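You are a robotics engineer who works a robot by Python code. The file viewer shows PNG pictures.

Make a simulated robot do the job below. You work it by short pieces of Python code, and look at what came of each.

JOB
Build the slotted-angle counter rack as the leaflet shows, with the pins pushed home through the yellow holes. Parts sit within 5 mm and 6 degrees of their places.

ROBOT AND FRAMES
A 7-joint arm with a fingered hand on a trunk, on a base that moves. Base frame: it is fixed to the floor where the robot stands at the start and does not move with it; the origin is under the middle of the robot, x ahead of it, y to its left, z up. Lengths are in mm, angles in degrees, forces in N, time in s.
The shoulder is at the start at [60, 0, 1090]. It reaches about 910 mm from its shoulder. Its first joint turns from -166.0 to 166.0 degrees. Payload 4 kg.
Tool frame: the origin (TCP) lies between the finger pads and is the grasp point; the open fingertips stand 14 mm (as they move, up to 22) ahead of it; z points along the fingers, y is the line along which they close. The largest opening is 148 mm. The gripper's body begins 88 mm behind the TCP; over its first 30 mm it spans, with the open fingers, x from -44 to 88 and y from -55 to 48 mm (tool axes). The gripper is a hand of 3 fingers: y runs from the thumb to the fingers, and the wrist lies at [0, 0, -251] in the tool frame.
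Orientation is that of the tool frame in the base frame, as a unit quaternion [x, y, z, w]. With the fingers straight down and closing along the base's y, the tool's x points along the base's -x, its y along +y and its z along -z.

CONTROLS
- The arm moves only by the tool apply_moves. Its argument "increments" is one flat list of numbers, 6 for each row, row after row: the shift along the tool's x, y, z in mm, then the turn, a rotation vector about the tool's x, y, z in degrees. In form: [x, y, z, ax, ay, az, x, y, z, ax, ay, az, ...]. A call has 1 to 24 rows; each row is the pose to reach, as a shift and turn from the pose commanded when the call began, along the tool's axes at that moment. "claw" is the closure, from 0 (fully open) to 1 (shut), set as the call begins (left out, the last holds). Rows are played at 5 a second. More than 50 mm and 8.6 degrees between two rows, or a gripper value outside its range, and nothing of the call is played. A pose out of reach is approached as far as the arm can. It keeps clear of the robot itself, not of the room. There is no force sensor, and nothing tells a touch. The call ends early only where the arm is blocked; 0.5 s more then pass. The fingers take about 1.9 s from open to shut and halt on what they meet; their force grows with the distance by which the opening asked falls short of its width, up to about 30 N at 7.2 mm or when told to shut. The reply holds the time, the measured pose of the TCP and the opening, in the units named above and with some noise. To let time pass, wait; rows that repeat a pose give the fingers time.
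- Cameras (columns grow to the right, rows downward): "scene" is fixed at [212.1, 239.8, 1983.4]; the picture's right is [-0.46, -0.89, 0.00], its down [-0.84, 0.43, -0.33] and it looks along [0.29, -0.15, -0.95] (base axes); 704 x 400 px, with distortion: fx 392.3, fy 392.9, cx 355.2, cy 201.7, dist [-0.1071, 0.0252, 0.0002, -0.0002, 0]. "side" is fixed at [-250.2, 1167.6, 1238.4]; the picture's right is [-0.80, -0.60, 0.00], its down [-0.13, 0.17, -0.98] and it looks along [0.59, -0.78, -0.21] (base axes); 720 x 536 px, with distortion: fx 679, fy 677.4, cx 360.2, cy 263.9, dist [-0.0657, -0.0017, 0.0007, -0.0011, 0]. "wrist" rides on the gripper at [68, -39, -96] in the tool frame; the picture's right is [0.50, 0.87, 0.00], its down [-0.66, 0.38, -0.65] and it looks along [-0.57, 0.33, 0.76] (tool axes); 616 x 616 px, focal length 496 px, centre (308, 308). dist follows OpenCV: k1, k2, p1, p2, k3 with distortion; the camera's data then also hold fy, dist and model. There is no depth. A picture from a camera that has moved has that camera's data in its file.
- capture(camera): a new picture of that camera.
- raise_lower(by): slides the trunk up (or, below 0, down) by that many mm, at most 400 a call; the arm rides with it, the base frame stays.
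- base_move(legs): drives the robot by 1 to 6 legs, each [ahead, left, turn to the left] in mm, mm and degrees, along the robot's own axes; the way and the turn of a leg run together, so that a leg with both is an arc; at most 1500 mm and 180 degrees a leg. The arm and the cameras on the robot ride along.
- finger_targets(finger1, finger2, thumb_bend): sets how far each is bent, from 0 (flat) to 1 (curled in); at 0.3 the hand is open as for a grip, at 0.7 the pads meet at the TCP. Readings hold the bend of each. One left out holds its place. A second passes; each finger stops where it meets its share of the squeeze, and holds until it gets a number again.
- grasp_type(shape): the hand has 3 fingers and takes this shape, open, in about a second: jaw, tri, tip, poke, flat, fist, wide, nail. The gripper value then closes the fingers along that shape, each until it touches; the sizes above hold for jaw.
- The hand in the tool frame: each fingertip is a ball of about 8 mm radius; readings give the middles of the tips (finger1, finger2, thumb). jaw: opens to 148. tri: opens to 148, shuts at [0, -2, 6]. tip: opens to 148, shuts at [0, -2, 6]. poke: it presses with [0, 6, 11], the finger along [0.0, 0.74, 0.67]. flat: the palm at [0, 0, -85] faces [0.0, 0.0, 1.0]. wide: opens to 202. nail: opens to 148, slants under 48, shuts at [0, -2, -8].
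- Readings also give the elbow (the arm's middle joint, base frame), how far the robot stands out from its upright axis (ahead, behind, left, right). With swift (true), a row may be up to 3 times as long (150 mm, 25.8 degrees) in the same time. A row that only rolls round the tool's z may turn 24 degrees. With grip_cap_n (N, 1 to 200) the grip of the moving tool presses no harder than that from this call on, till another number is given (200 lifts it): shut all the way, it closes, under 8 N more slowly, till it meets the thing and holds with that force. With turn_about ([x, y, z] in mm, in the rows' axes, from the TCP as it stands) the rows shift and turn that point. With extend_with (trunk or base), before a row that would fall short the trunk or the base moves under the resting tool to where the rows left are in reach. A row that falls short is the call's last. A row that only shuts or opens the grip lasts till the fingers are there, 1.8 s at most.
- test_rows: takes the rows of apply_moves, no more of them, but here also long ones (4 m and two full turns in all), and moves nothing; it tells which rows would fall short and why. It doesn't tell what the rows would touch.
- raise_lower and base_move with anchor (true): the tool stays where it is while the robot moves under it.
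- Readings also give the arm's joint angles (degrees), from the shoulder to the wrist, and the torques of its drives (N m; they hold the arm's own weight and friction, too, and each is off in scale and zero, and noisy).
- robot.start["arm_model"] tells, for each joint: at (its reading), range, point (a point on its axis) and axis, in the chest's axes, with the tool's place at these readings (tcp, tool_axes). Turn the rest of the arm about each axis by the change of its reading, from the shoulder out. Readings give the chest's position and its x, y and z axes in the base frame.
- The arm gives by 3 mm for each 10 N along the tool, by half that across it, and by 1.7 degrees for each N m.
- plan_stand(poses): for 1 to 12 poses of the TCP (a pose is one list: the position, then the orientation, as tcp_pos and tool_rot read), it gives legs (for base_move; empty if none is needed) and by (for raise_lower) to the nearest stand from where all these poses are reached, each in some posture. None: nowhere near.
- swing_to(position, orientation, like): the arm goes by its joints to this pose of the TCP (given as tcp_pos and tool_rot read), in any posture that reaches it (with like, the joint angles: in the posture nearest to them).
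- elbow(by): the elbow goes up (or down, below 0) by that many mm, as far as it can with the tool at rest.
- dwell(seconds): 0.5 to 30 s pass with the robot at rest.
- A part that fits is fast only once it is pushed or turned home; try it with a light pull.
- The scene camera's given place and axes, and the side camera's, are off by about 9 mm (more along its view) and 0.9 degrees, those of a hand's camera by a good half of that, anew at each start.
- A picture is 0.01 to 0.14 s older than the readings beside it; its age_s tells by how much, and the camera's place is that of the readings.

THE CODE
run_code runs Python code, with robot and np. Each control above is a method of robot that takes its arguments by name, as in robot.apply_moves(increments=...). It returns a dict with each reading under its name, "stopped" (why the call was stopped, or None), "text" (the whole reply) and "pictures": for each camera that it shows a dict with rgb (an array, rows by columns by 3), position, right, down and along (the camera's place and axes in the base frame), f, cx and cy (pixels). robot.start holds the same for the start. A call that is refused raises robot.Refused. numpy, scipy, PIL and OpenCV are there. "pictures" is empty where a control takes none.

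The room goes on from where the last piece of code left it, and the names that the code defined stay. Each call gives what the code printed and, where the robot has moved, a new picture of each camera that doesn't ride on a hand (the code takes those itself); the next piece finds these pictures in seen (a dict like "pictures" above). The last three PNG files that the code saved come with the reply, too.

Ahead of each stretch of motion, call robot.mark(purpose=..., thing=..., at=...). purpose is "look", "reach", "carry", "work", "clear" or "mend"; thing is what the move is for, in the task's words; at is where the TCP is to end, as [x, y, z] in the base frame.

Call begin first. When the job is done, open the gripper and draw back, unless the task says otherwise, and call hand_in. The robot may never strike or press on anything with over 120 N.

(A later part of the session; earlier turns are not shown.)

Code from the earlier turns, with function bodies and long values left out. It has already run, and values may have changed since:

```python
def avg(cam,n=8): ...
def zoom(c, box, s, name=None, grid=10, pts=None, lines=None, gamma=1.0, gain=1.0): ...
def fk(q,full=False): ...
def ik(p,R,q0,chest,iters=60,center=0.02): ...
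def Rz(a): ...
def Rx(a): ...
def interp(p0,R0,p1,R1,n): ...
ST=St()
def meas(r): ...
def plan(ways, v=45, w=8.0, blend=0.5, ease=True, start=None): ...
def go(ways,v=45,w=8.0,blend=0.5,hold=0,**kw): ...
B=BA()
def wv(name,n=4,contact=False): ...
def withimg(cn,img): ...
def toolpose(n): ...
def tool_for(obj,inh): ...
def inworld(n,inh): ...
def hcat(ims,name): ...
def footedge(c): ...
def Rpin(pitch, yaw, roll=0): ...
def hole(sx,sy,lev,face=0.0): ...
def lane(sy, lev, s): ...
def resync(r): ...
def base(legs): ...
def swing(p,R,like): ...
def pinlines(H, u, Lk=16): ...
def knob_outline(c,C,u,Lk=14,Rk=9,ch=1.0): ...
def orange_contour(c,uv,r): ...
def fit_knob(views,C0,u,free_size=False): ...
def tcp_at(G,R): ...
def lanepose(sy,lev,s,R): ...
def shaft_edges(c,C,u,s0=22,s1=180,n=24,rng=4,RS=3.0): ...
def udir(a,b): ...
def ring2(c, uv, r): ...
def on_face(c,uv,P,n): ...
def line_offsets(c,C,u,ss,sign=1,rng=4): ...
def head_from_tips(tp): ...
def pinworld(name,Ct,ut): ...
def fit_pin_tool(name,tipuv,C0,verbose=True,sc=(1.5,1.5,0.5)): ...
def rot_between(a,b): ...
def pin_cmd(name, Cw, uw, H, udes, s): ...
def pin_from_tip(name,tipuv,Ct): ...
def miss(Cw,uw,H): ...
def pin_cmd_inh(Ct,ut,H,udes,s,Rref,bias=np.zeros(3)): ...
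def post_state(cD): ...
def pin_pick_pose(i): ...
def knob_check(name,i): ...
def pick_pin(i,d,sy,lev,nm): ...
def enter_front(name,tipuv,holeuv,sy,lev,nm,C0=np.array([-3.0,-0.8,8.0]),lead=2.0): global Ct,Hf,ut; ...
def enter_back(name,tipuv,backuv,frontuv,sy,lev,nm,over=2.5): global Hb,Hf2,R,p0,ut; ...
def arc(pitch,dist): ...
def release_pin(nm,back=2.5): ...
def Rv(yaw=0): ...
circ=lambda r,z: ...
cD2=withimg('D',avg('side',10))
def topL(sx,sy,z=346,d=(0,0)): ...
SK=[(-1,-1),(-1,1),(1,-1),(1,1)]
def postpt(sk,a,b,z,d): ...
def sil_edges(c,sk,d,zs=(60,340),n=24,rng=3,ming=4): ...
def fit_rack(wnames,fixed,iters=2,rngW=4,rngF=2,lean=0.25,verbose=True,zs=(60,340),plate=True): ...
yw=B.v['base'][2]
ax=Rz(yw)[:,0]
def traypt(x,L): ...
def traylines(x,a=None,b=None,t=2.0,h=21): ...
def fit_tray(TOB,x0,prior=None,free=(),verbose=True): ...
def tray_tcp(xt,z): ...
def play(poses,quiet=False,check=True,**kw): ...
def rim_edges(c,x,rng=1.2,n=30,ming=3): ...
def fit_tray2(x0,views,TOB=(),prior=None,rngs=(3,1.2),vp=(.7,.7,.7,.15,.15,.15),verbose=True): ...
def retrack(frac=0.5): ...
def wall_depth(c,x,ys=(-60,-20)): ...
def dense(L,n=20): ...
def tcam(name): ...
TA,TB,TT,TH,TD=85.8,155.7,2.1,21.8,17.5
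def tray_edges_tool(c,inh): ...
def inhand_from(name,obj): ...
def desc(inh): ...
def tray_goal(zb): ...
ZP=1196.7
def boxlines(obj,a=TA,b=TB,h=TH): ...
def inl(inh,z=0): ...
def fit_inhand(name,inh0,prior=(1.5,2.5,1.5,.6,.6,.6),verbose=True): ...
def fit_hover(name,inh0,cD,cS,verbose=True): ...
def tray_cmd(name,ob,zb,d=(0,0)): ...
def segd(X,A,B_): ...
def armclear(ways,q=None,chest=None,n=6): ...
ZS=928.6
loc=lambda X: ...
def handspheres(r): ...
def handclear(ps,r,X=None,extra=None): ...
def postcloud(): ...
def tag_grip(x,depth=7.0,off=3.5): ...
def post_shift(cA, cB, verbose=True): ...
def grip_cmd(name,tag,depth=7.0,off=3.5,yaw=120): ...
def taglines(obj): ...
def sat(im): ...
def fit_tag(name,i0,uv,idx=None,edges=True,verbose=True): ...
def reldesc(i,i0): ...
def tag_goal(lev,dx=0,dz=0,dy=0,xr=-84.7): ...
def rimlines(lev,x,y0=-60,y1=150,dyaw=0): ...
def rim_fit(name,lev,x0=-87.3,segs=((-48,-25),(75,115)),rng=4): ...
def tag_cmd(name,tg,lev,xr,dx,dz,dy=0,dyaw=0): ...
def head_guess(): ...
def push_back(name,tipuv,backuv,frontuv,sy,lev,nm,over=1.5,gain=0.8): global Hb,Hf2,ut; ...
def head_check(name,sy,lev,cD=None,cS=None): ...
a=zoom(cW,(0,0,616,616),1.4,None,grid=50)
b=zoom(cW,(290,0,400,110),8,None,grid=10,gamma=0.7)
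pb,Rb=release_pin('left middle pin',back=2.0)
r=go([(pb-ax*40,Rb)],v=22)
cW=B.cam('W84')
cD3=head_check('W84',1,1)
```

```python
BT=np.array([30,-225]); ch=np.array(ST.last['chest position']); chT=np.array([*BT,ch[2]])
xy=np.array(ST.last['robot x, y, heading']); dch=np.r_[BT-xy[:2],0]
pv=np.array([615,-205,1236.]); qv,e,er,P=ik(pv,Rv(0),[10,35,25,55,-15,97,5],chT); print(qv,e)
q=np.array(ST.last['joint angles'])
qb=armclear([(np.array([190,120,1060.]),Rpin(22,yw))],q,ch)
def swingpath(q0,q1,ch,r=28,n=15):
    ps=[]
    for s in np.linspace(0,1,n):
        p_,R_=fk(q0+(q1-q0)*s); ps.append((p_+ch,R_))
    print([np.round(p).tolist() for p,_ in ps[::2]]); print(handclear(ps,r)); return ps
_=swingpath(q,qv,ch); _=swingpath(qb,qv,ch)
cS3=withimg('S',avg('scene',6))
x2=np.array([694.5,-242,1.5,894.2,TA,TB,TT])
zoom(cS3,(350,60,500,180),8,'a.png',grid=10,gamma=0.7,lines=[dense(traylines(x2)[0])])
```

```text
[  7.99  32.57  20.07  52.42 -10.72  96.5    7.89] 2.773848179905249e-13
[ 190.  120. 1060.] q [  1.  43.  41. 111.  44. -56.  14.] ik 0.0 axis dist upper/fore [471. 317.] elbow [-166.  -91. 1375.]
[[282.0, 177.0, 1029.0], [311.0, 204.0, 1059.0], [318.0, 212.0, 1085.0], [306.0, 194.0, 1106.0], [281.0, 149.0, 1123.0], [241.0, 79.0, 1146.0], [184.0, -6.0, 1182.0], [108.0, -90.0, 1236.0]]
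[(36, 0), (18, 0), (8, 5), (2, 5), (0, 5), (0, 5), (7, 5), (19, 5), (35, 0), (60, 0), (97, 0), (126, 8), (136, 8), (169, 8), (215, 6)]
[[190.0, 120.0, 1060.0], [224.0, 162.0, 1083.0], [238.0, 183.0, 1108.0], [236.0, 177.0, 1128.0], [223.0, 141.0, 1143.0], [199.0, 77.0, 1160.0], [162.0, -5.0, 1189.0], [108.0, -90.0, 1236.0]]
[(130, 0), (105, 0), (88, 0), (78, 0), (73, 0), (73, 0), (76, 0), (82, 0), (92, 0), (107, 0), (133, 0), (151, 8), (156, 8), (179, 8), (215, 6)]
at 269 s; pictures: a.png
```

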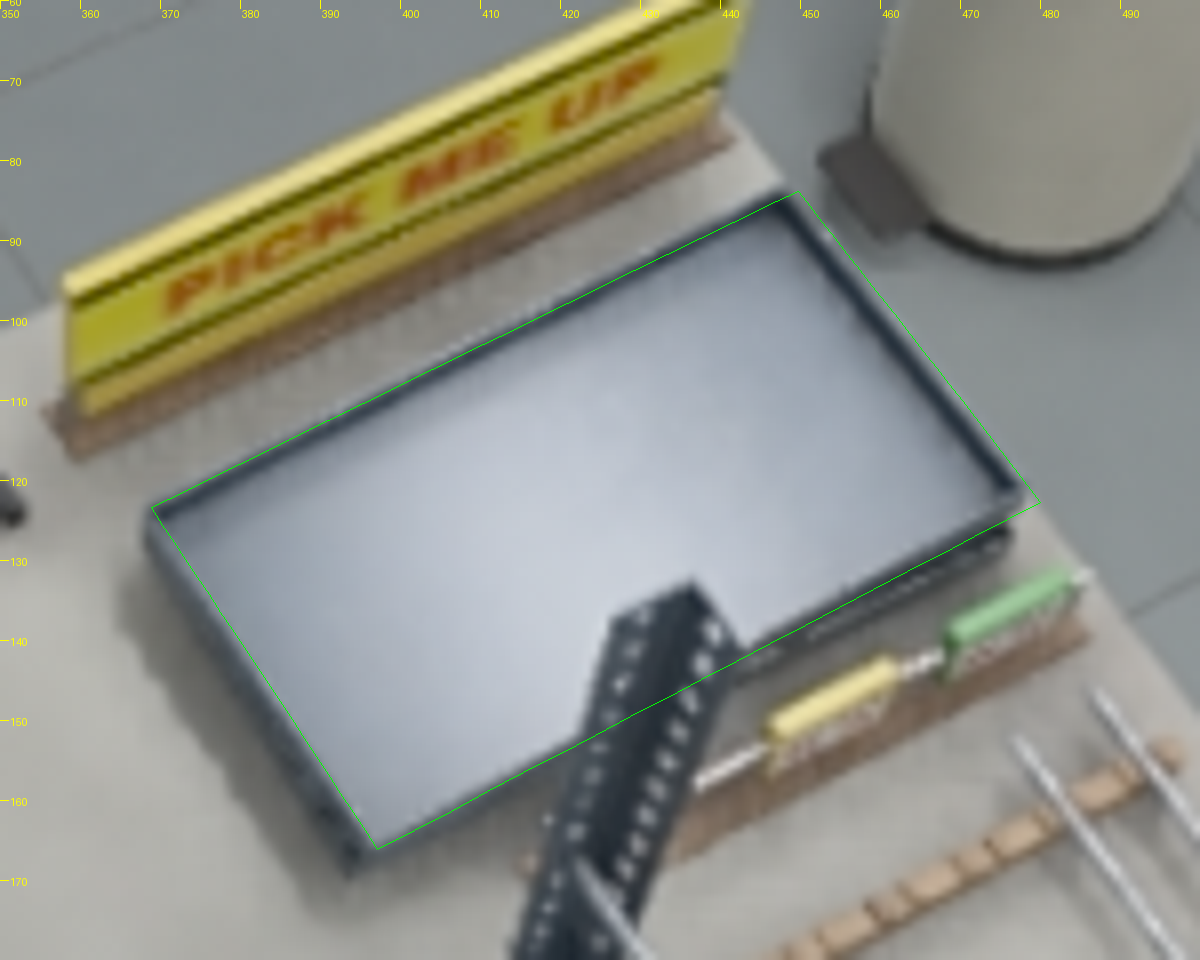

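```python
robot.mark(purpose='reach',thing='second tray',at=[720,-237,881])
r=go([(np.array([190,120,1060.]),Rpin(22,yw))],v=40,w=7)
r=swing(pv-dch,Rv(2),qv)
r=base([[float(dch[0]),float(dch[1]),0]])
r=robot.grasp_type(shape='wide'); ST.last=r; retrack(0.5)
wv('W85',n=6); c85=B.cam('W85')
x2=np.array([695.5,-238.5,2.0,894.2,TA,TB,TT])
zoom(c85,(0,0,616,450),2.5,'a.png',grid=50,lines=traylines(x2,t=TT),gamma=0.7)
```

```text
t=270.0 stop=None tcp=[ 189.2  120.1 1059.5] err=[-0.8  0.1 -0.5] rot_err=[ 0.16 -0.11 -0.16] w=39.7 q=[  3.  45.  44. 110.  43. -57.  12.]
t=273.2 stop=None tcp=[ 108.7  -85.1 1237.7] err=[0.1 0.5 1.7] rot_err=[ 0.16  0.   -0.06] w=39.6 q=[  7.  33.  20.  52. -11.  97.   6.]
t=277.6 stop=None tcp=[ 618.  -205.2 1236.7] err=[0. 0. 0.] rot_err=[0. 0. 0.] w=39.6 q=[  7.  33.  20.  51. -11.  97.   6.]
[31.5, -232.1, -0.0] [31.7, -228.7, 1148.1] [1.0, 0.0008, -0.0005]
settled after 8 captures 3.9
at 279 s; pictures: scene, side, a.png
```

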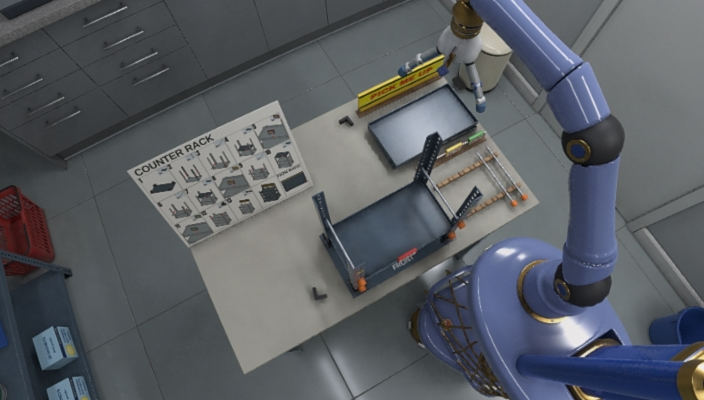

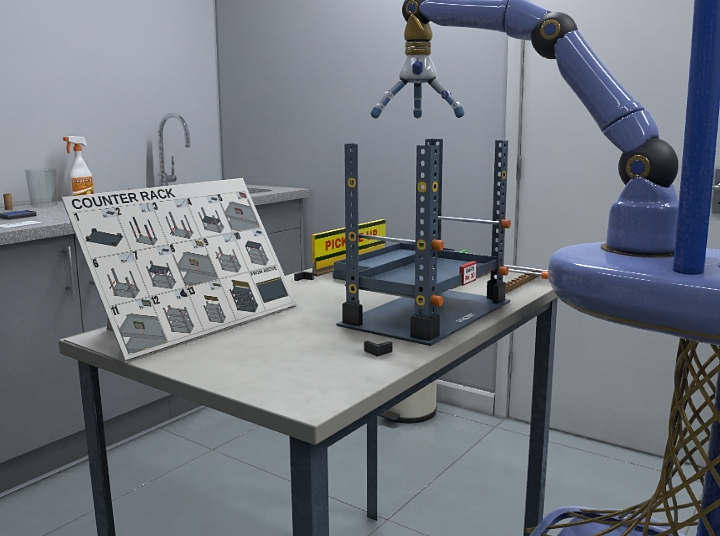

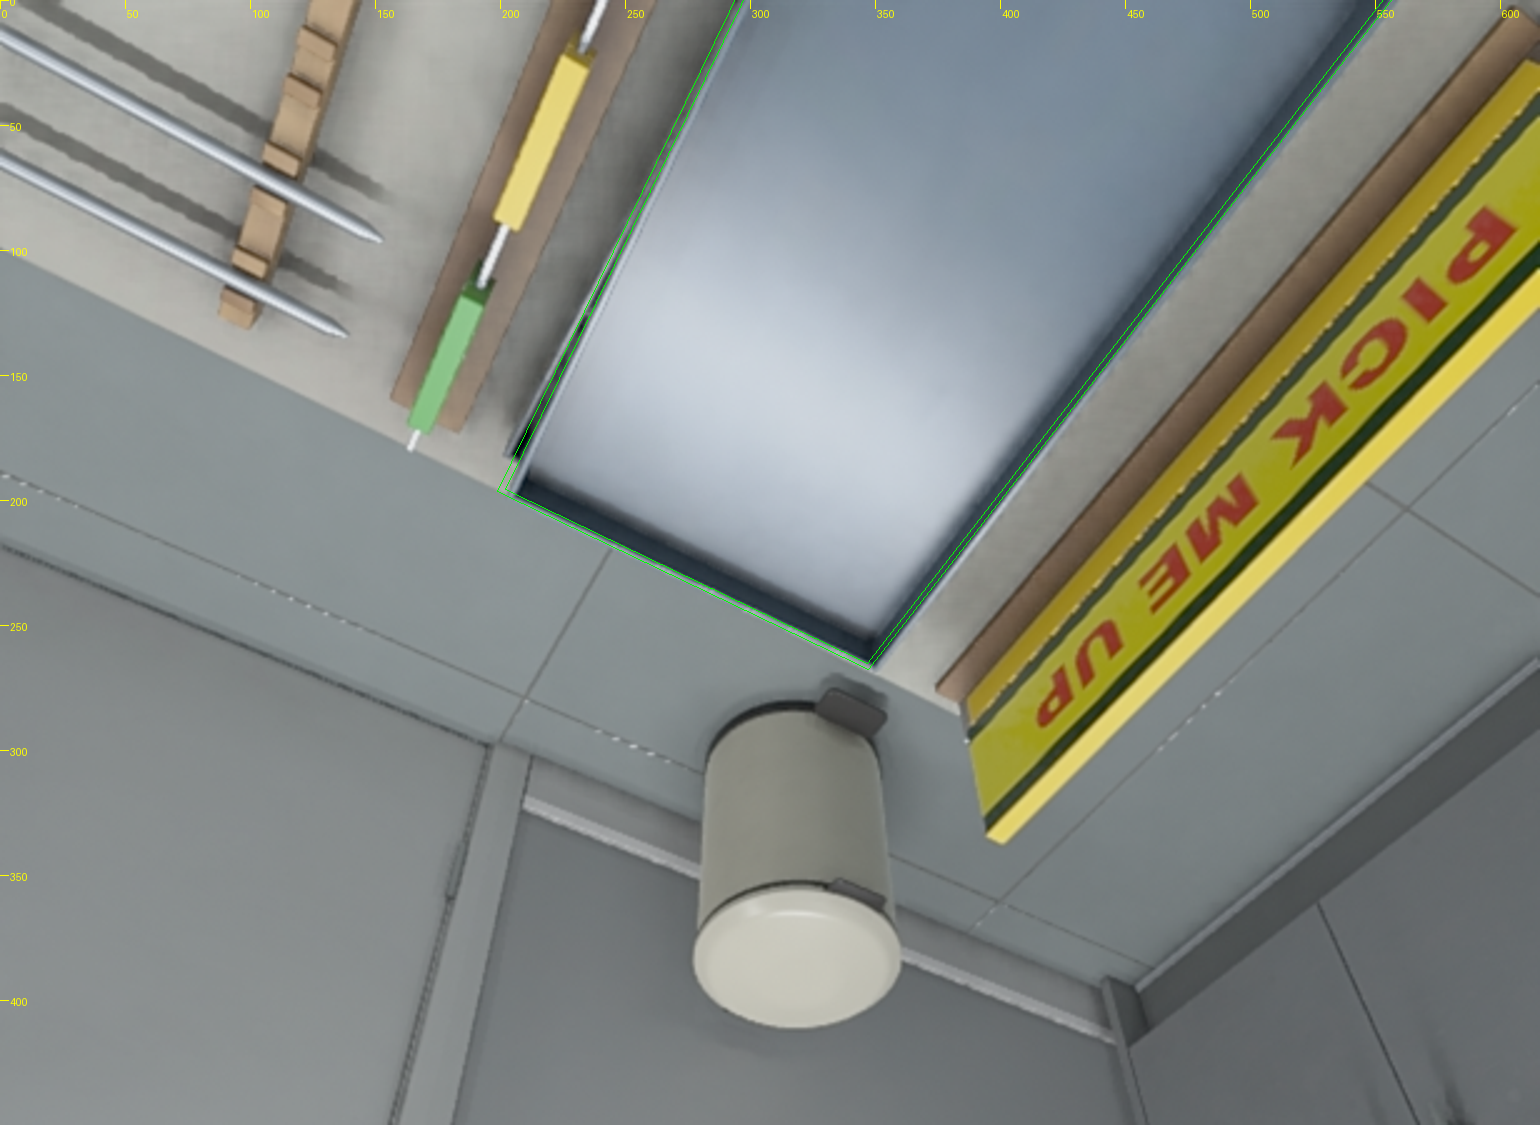

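```python
PR=[9,9,9,0.3,.02,.02,.02]
x2=fit_tray2(x2+[2.5,0.5,0,0,0,0,0],['W85'],prior=PR,rngs=(3,1.5),verbose=True)
Rt1=Rv(x2[2]); zf=x2[3]-TD
r=go([(np.array([672,-220,1130.]),Rt1),(tray_tcp(x2,zf+130)+[-3,0,0],Rt1),(tray_tcp(x2,zf+48),Rt1)],v=45,claw=0.17); print(r['fingertips'],r['elbow'])
wv('W86',n=5)
x2=fit_tray2(x2,['W85','W86'],prior=PR,rngs=(6,2,1.2))
c86=B.cam('W86'); zoom(c86,(0,150,616,616),2.5,'a.png',grid=50,lines=[dense(L)[5:33] for L in traylines(x2,t=TT)],gamma=0.7)
```

```text
W85 0 (-1, -1) 29 -0.27 | W85 0 (1, -1) 12 -0.13 | W85 0 (-1, 1) 18 0.24 | W85 1 (-1, -1) 30 0.23 | W85 1 (1, -1) 28 -0.0 | W85 1 (-1, 1) 18 -0.26 | 
tray [ 697.73 -238.6     2.45  894.26   85.8   155.7     2.1 ] sd [1.16 1.28 0.17 0.31 0.02 0.02 0.02]
W85 [ 0.    0.   -0.44 -0.    0.06  0.  ]
t=281.1 stop=None tcp=[ 723.1 -238.6  923.8] err=[ 0.3  -1.07 -0.96] rot_err=[-0.24 -0.09 -0.01] w=166.3 q=[  6.  65.  14.  48. -14.  68.   3.]
[[79.2, 46.2, -0.8], [-78.8, 46.0, 0.5], [-0.1, -92.4, -0.5]] [411.5, -253.1, 1260.1]
settled after 8 captures 3.2
W85 0 (-1, -1) 29 -0.3 | W85 0 (1, -1) 12 -0.18 | W85 0 (-1, 1) 18 0.2 | W85 1 (-1, -1) 30 0.26 | W85 1 (1, -1) 28 0.07 | W85 1 (-1, 1) 18 -0.3 | W86 0 (-1, -1) 12 0.07 | W86 1 (-1, -1) 21 0.02 | W86 1 (1, -1) 20 -0.03 | 
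tray [ 697.97 -238.98    2.35  894.39   85.8   155.7     2.1 ] sd [0.75 1.13 0.17 0.37 0.02 0.02 0.02]
W85 [ 0.1  -0.11 -0.36 -0.02  0.03 -0.08]
W86 [-0.1   0.12 -1.27 -0.03 -0.04  0.07]
at 281 s; pictures: scene, side, a.png
```

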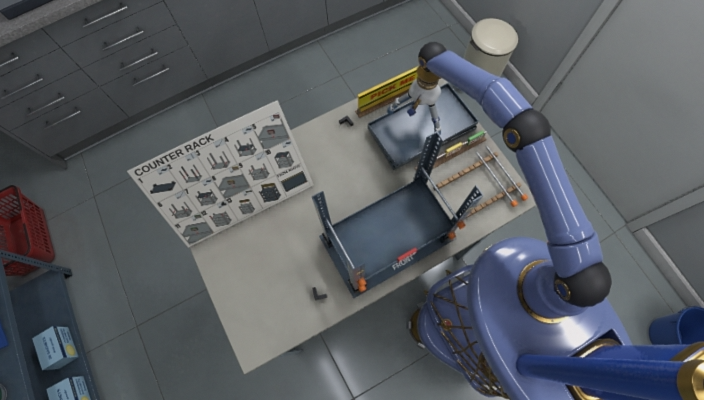

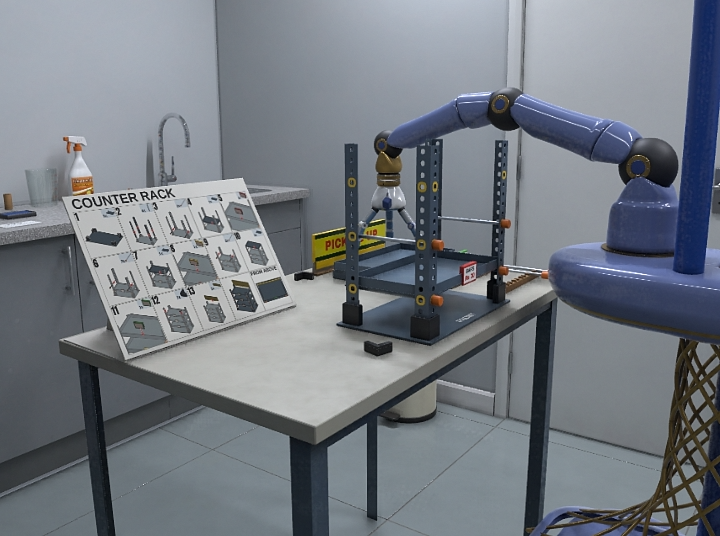

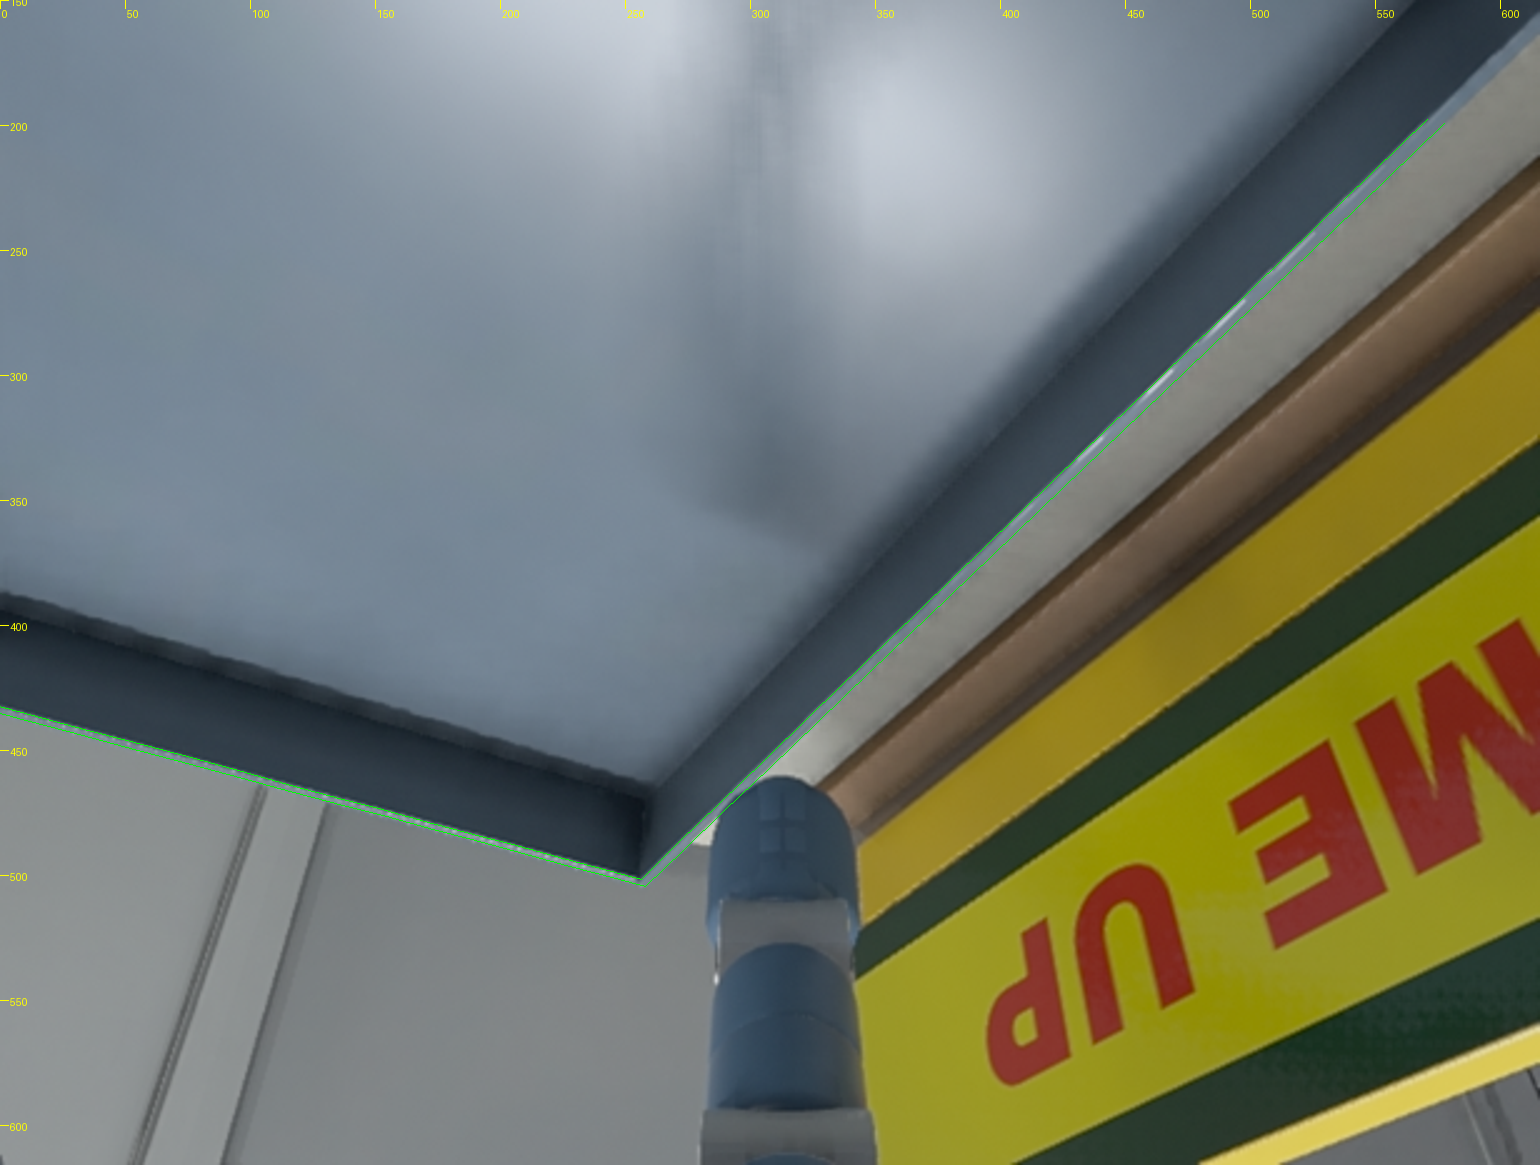

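```python
def grab_tray(name,x,nm,lev):
    p_,R_=toolpose(name); ST.p=ST.p+(p_-ST.p)*0.7; ST.R=interp(ST.p,ST.R,p_,R_,2)[0][1]
    Rt=Rv(x[2]); zf=x[3]-TD
    r=play([(tray_tcp(x,zf+z),Rt) for z in(39,25,15,11)])
    r=play([(tray_tcp(x,zf+8),Rt),(tray_tcp(x,zf+6.2),Rt)],claw=0.125); print(r['fingertips'])
    r=play([(tray_tcp(x,zf+4.5),Rt)]+[(tray_tcp(x,zf+3.5),Rt)]*3,claw=0.0); print(r['fingertips'])
    wv(name+'g',n=3)
    robot.mark(purpose='carry',thing=nm,at=[452,37,935+100*lev])
    r=go([(tray_tcp(x,zf+20),Rt)],v=7); print(r['fingertips'])
    wv(name+'l',n=3)
    i0=inhand_from(name+'g',(np.array([x[0],x[1],x[3]]),Rz(x[2])))
    ia,_=fit_inhand(name+'g',i0,prior=(1,1,1,.3,.3,.3),verbose=False); ib,_=fit_inhand(name+'l',ia,prior=(1,1.5,1,.5,.4,.4)); print(desc(i0),desc(ia),desc(ib))
    return ib
ib=grab_tray('W86',x2,'second tray',1)
zoom(tcam('W86l'),(0,250,616,616),2.5,'a.png',grid=50,gamma=0.7,lines=inl(ib))
```

```text
t=282.2 stop=None tcp=[ 723.5 -238.7  890.2] err=[ 0.45 -0.75  2.31] rot_err=[-0.24 -0.09  0.08] w=166.3 q=[  6.  68.  14.  48. -14.  65.   3.]
t=283.0 stop=None tcp=[ 722.8 -238.1  883.5] err=[-0.25 -0.15  0.41] rot_err=[-0.24 -0.09  0.08] w=176.3 q=[  6.  68.  14.  48. -14.  65.   3.]
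[[83.8, 47.9, -2.6], [-82.1, 48.0, -2.9], [0.2, -96.1, -3.1]]
t=284.3 stop=None tcp=[ 723.  -238.   881.5] err=[-0.05 -0.05  1.11] rot_err=[-0.17  0.16  0.08] w=197.0 q=[  6.  69.  14.  48. -14.  65.   3.]
[[93.8, 50.5, -8.1], [-94.2, 49.9, -9.8], [0.3, -100.6, -8.9]]
settled after 4 captures 2.4
t=285.6 stop=None tcp=[ 724.1 -237.4  896.7] err=[ 1.05  0.55 -0.19] rot_err=[ 0.   -0.16  0.25] w=197.1 q=[  6.  67.  14.  49. -14.  65.   3.]
[[94.4, 51.2, -9.4], [-96.0, 51.1, -10.5], [0.1, -101.6, -8.4]]
edge 15 mean 0.0 max 0.12
edge 13 mean -0.01 max 0.13
edge 3 mean 0.08 max 0.12
sd [0.95 0.77 0.52 0.11 0.19 0.24]
(array([  0.02, -25.09, -13.41]), array([-0.08,  0.08,  0.04])) (array([ -0.03, -24.62, -14.19]), array([-0.19,  0.16,  0.15])) (array([ -0.04, -23.83, -14.69]), array([-0.82, -0.18, -0.  ]))
at 286 s; pictures: scene, side, a.png
```

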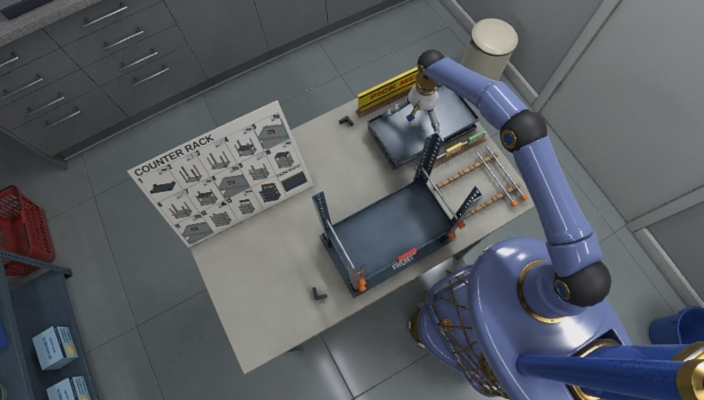

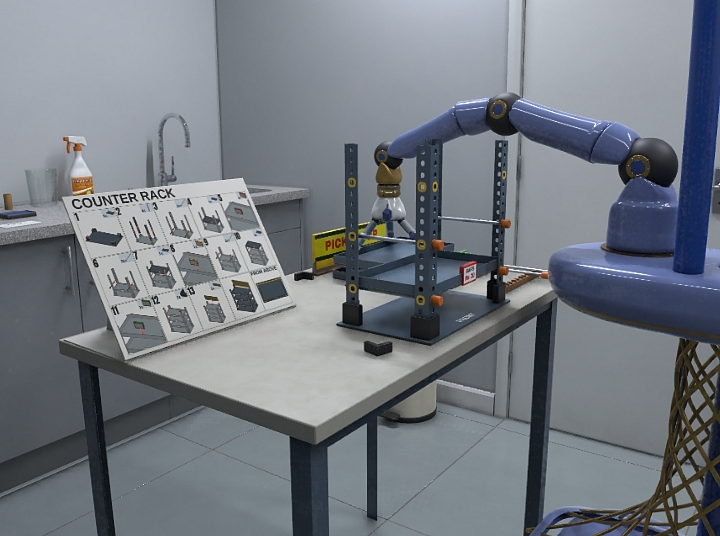

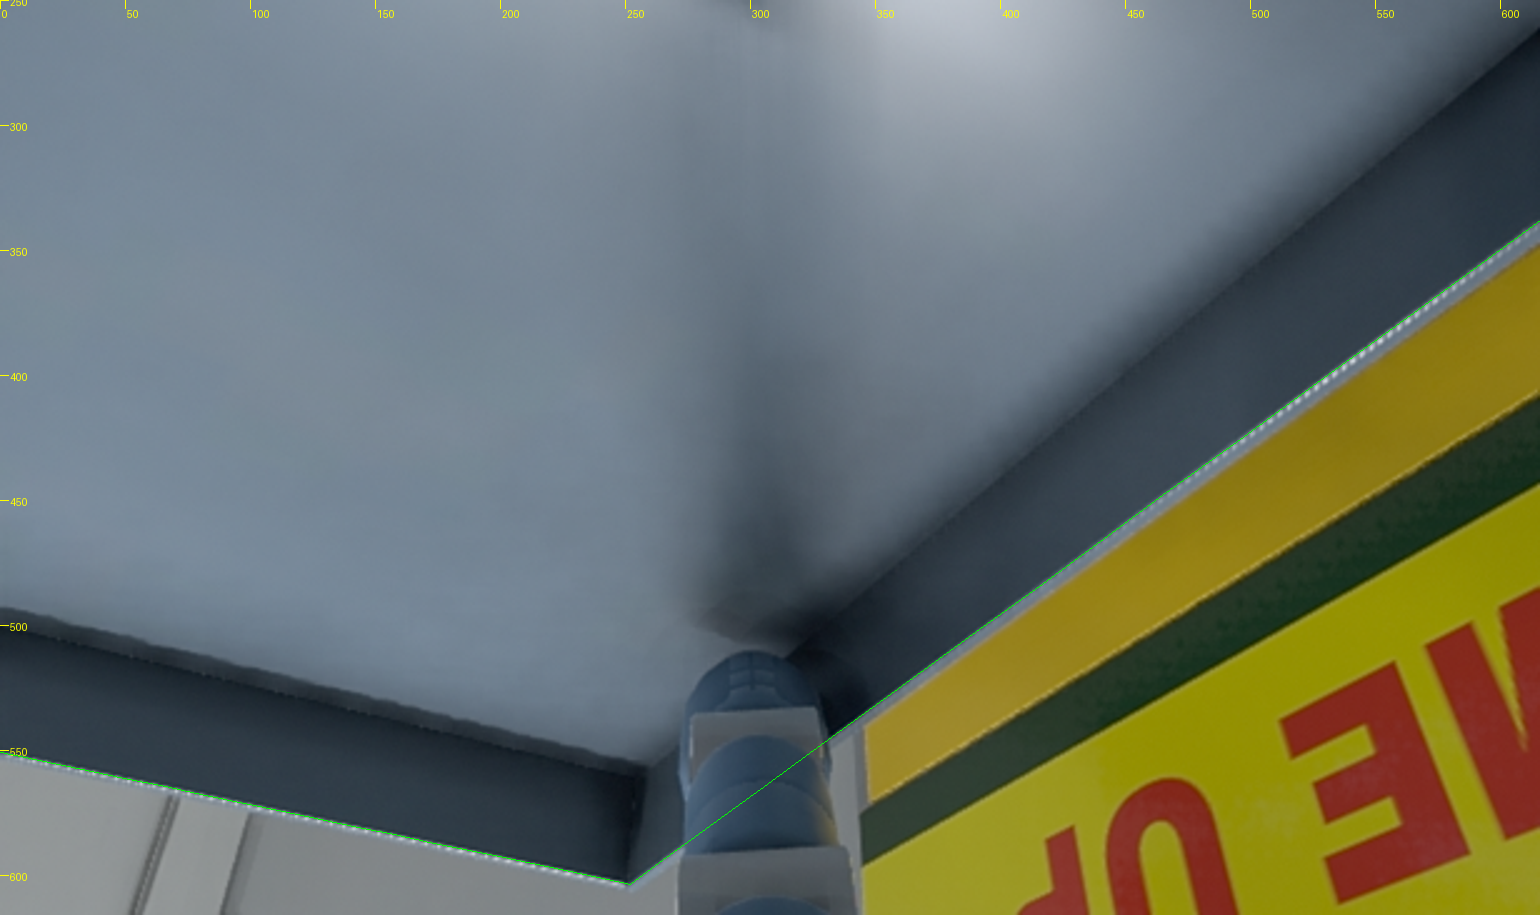

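```python
def carry_tray(ib,name):
    iexp=(np.array([ib[0][0]+0.1,-19.4,-14.6]),Rx(-1.0)@ib[1])
    ph,Rh=tool_for(tray_goal(ZP+8),iexp); Rt=ST.R.copy()
    ways=[(np.array([718,-245,985.]),Rt),(np.array([665,-310,1130.]),Rt),(np.array([590,-325,1245.]),Rt),(ph+[20,-60,32],Rh),(ph+[0,0,16],Rh),(ph,Rh)]
    r=go(ways,v=42,w=6,blend=0.6); print(r['fingertips'])
    wv(name,n=4); cS=withimg('S',avg('scene',8)); cD=withimg('D',avg('side',8))
    ob,ih=fit_hover(name,iexp,cD,cS)
    zoom(tcam(name),(0,250,616,616),2.0,'a.png',grid=50,gamma=0.7,lines=inl(ih))
    vl=[ob[0]+np.array([[sx*TA,sy*TB,3],[sx*TA,sy*TB,-TH-3]])@ob[1].T for sx,sy in SK]+[postpt(sk,90.1,160.2,np.array([320.,349]),(0,0)) for sk in SK]
    hcat([zoom(cD,b_,18,None,gamma=0.7,grid=5,lines=vl) for b_ in[(336,120,366,155),(414,120,444,155),(485,120,515,155)]],'b.png')
    zoom(cS,(295,135,495,280),7,'c.png',gamma=0.7,grid=10,lines=boxlines(ob)[:1])
    return ob,ih
retrack(0.2)
ob,ih=carry_tray(ib,'W87')
```

```text
t=290.1 stop=None tcp=[ 451.2   38.7 1211.5] err=[ 0.32 -0.12  0.21] rot_err=[ 0.01 -0.04 -0.18] w=199.0 q=[-14.  18.  30.  80.  -8.  86.  42.]
[[95.2, 55.0, -11.3], [-95.9, 55.0, -10.6], [0.1, -96.4, -8.7]]
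D [ 86. 156.  -4.] 4 0.06 | D [ -86. -156.   -4.] 4 0.07 | D [-86. 156.  -4.] 4 -0.18 | D [ 76. 156. -22.] 10 0.07 | D [-86. 106. -22.] 12 0.0 | S [ 86. 150.   0.] 6 -0.12 | S [  84. -154.    0.] 10 0.05 | 
sd [0.47 0.71 0.43 0.16 0.19 0.11] tool delta [-1.11 -0.35  0.12 -0.04  0.02 -0.13]
tray rel. rack: xy [-0.71 -0.21  8.2 ] rot [-0.06 -0.36 -0.26] in hand (array([  0.15, -19.15, -14.58]), array([-2.19, -0.21,  0.03]))
bottom corners rel. nominal [[-1.3, 0.2, 7.8], [0.1, 0.1, 7.5], [-1.3, -0.6, 8.9], [0.1, -0.6, 8.6]]
at 290 s; pictures: scene, side, a.png, b.png, c.png
```

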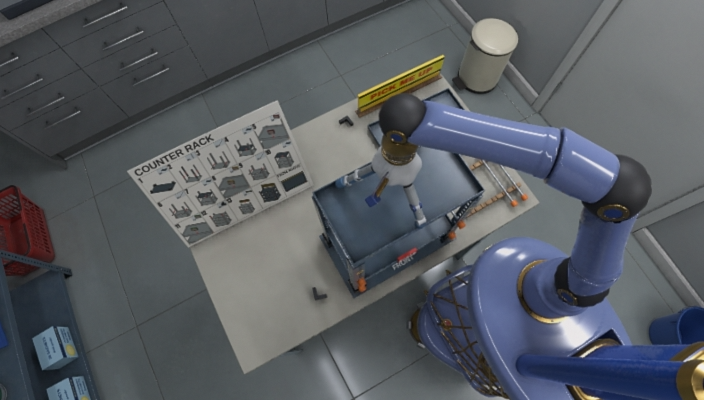

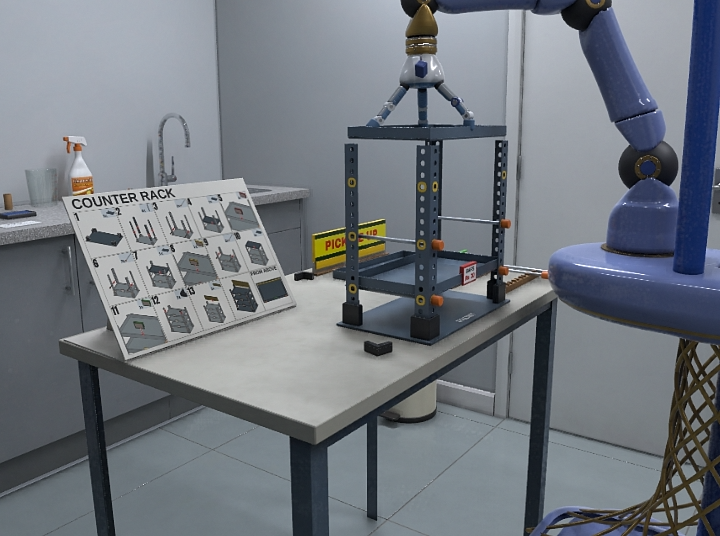

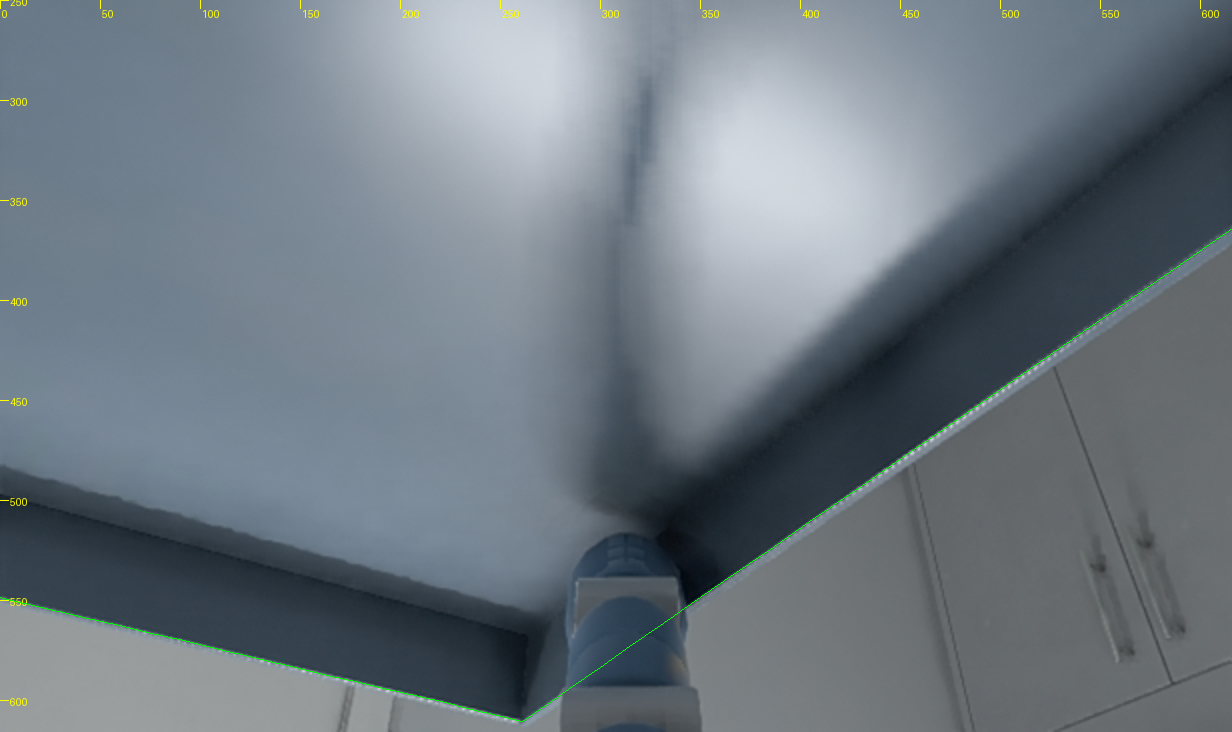

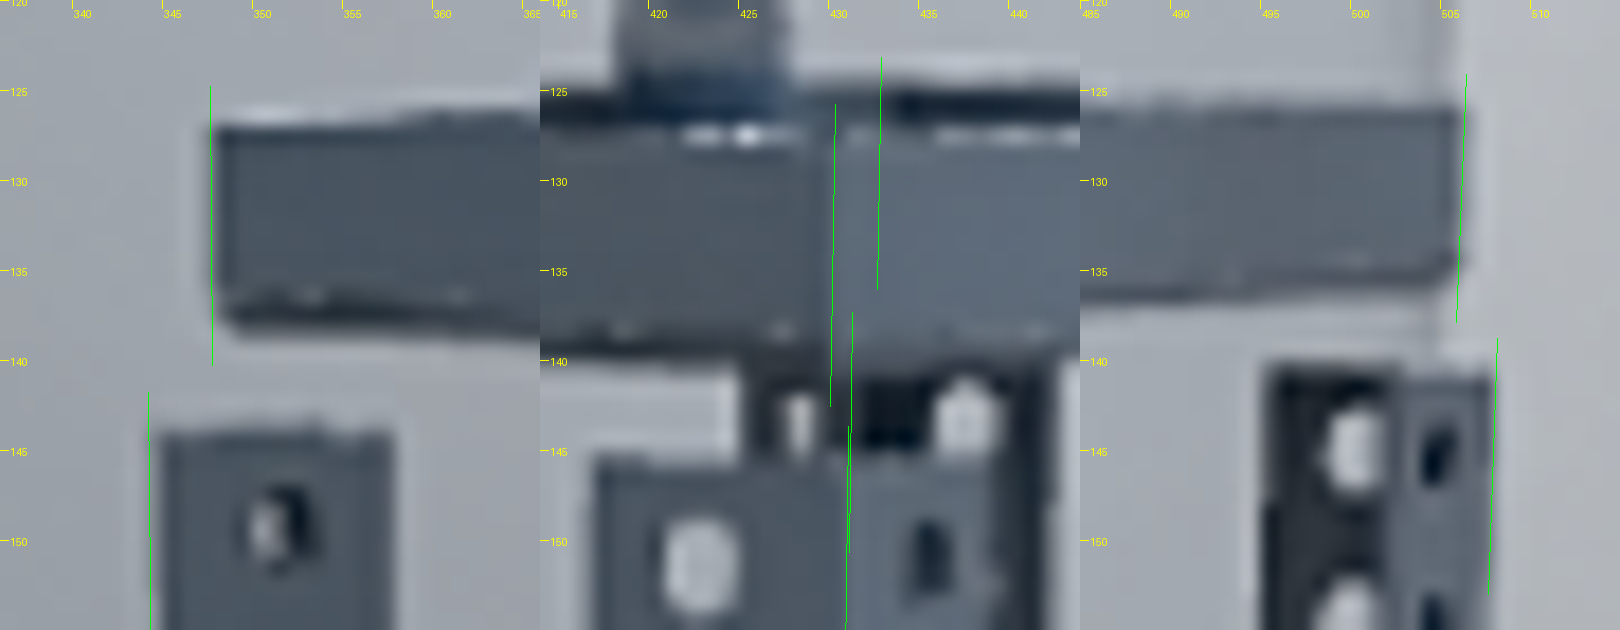

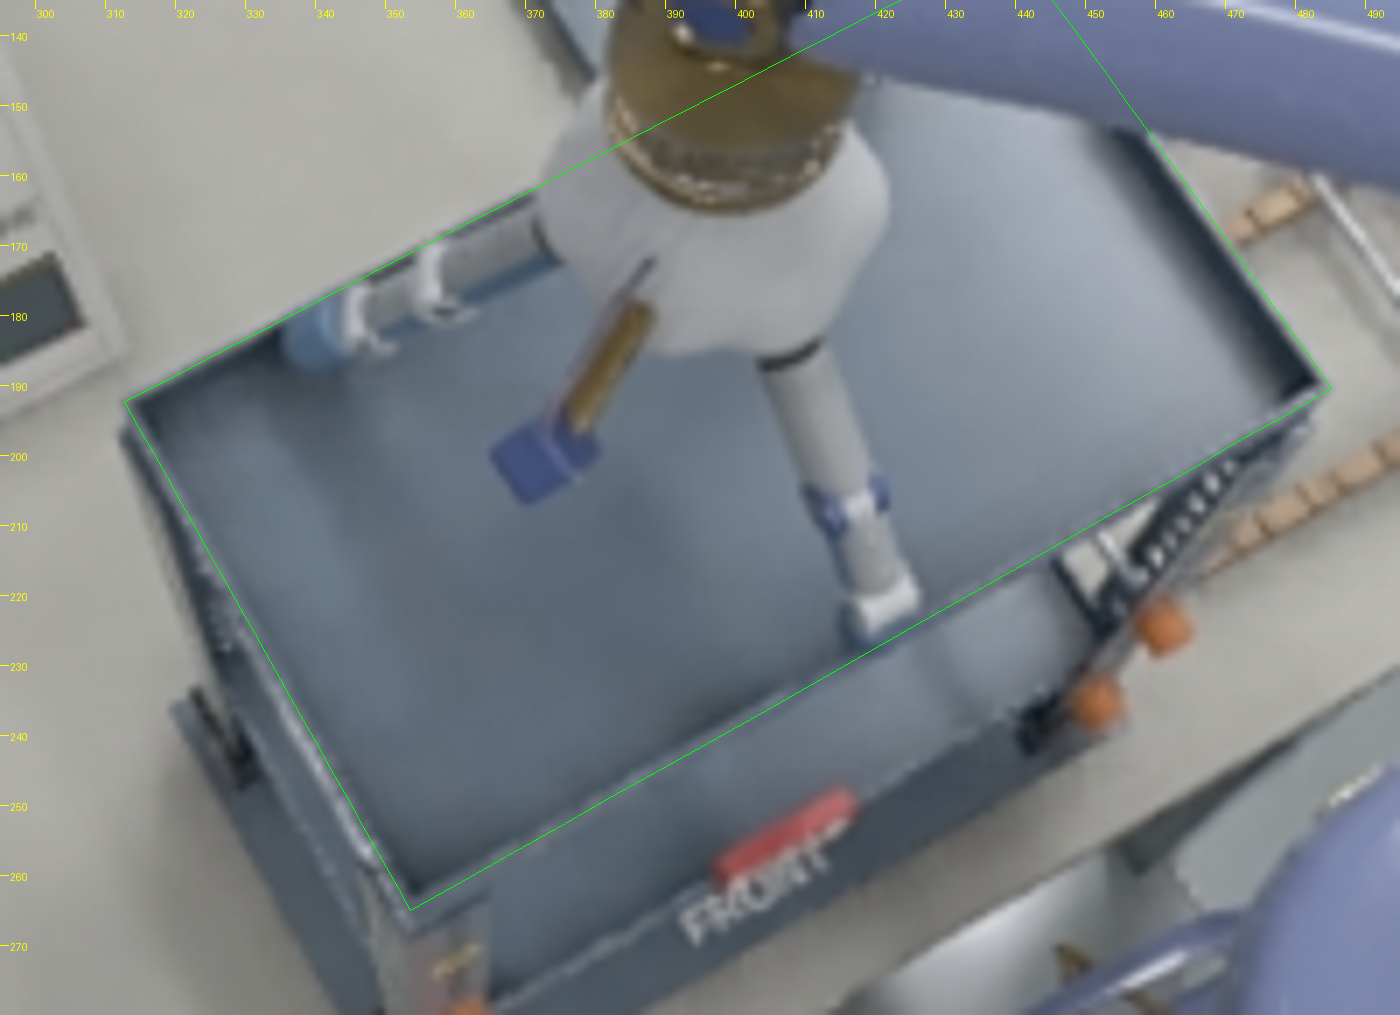

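```python
def seat_tray(name,ob,ih,lev):
    ps=[tray_cmd(name,ob,ZP+z) for z in(5,2,-2,-6,-10,-14)]
    r=play(ps); wv(name+'i',n=3); i2,_=fit_inhand(name+'i',ih,verbose=False); print(desc(ih),desc(i2))
    if np.linalg.norm(i2[0]-ih[0])>1.2 or (meas(r)[0]-ST.p)[2]>2.5: print('CONTACT at the post tops'); return None
    zs=ZS+100*lev
    ps=plan([tray_cmd(name,ob,zs+7,d=(0.8,0))],v=22)+[tray_cmd(name,ob,zs+z,d=(1.2,0)) for z in(3,0.5,-1.5)]
    r=play(ps); print(r['fingertips'])
    wv(name+'s',n=3,contact=True); i3,_=fit_inhand(name+'s',ih,verbose=False); print(desc(i3),'bottom z',inworld(name+'s',i3)[0][2]-TH)
    return i3
i3=seat_tray('W87',ob,ih,1)
cD3=withimg('D',avg('side',6)); post_shift(cD2,cD3)
zoom(cD3,(335,185,520,295),8,'a.png',gamma=0.7,grid=10,lines=boxlines(tray_goal(ZS+100))[:1])
c85=B.cam('W85')
zoom(c85,(150,0,260,190),7,'b.png',grid=10,gamma=0.7)
```

```text
t=291.8 stop=None tcp=[ 451.7   39.6 1188.8] err=[ 0.22  0.44 -0.17] rot_err=[ 0.12  0.09 -0.03] w=199.0 q=[-11.  19.  32.  83.  -8.  82.  42.]
settled after 5 captures 3.4
(array([  0.15, -19.15, -14.58]), array([-2.19, -0.21,  0.03])) (array([  0.75, -18.06, -13.37]), array([-2.51, -0.75, -0.95]))
CONTACT at the post tops
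(-1, -1) [[0.4, 0.3], [0.3, 0.3], [0.5, 0.3]]
(-1, 1) [[0.6], [0.0], [0.2]]
(1, -1) [[0.1, -0.1], [0.0, -0.3], [-0.7]]
(1, 1) [[0.6, 0.6], [0.0, 0.2], [0.1, 0.2]]
at 292 s; pictures: scene, side, a.png, b.png
```

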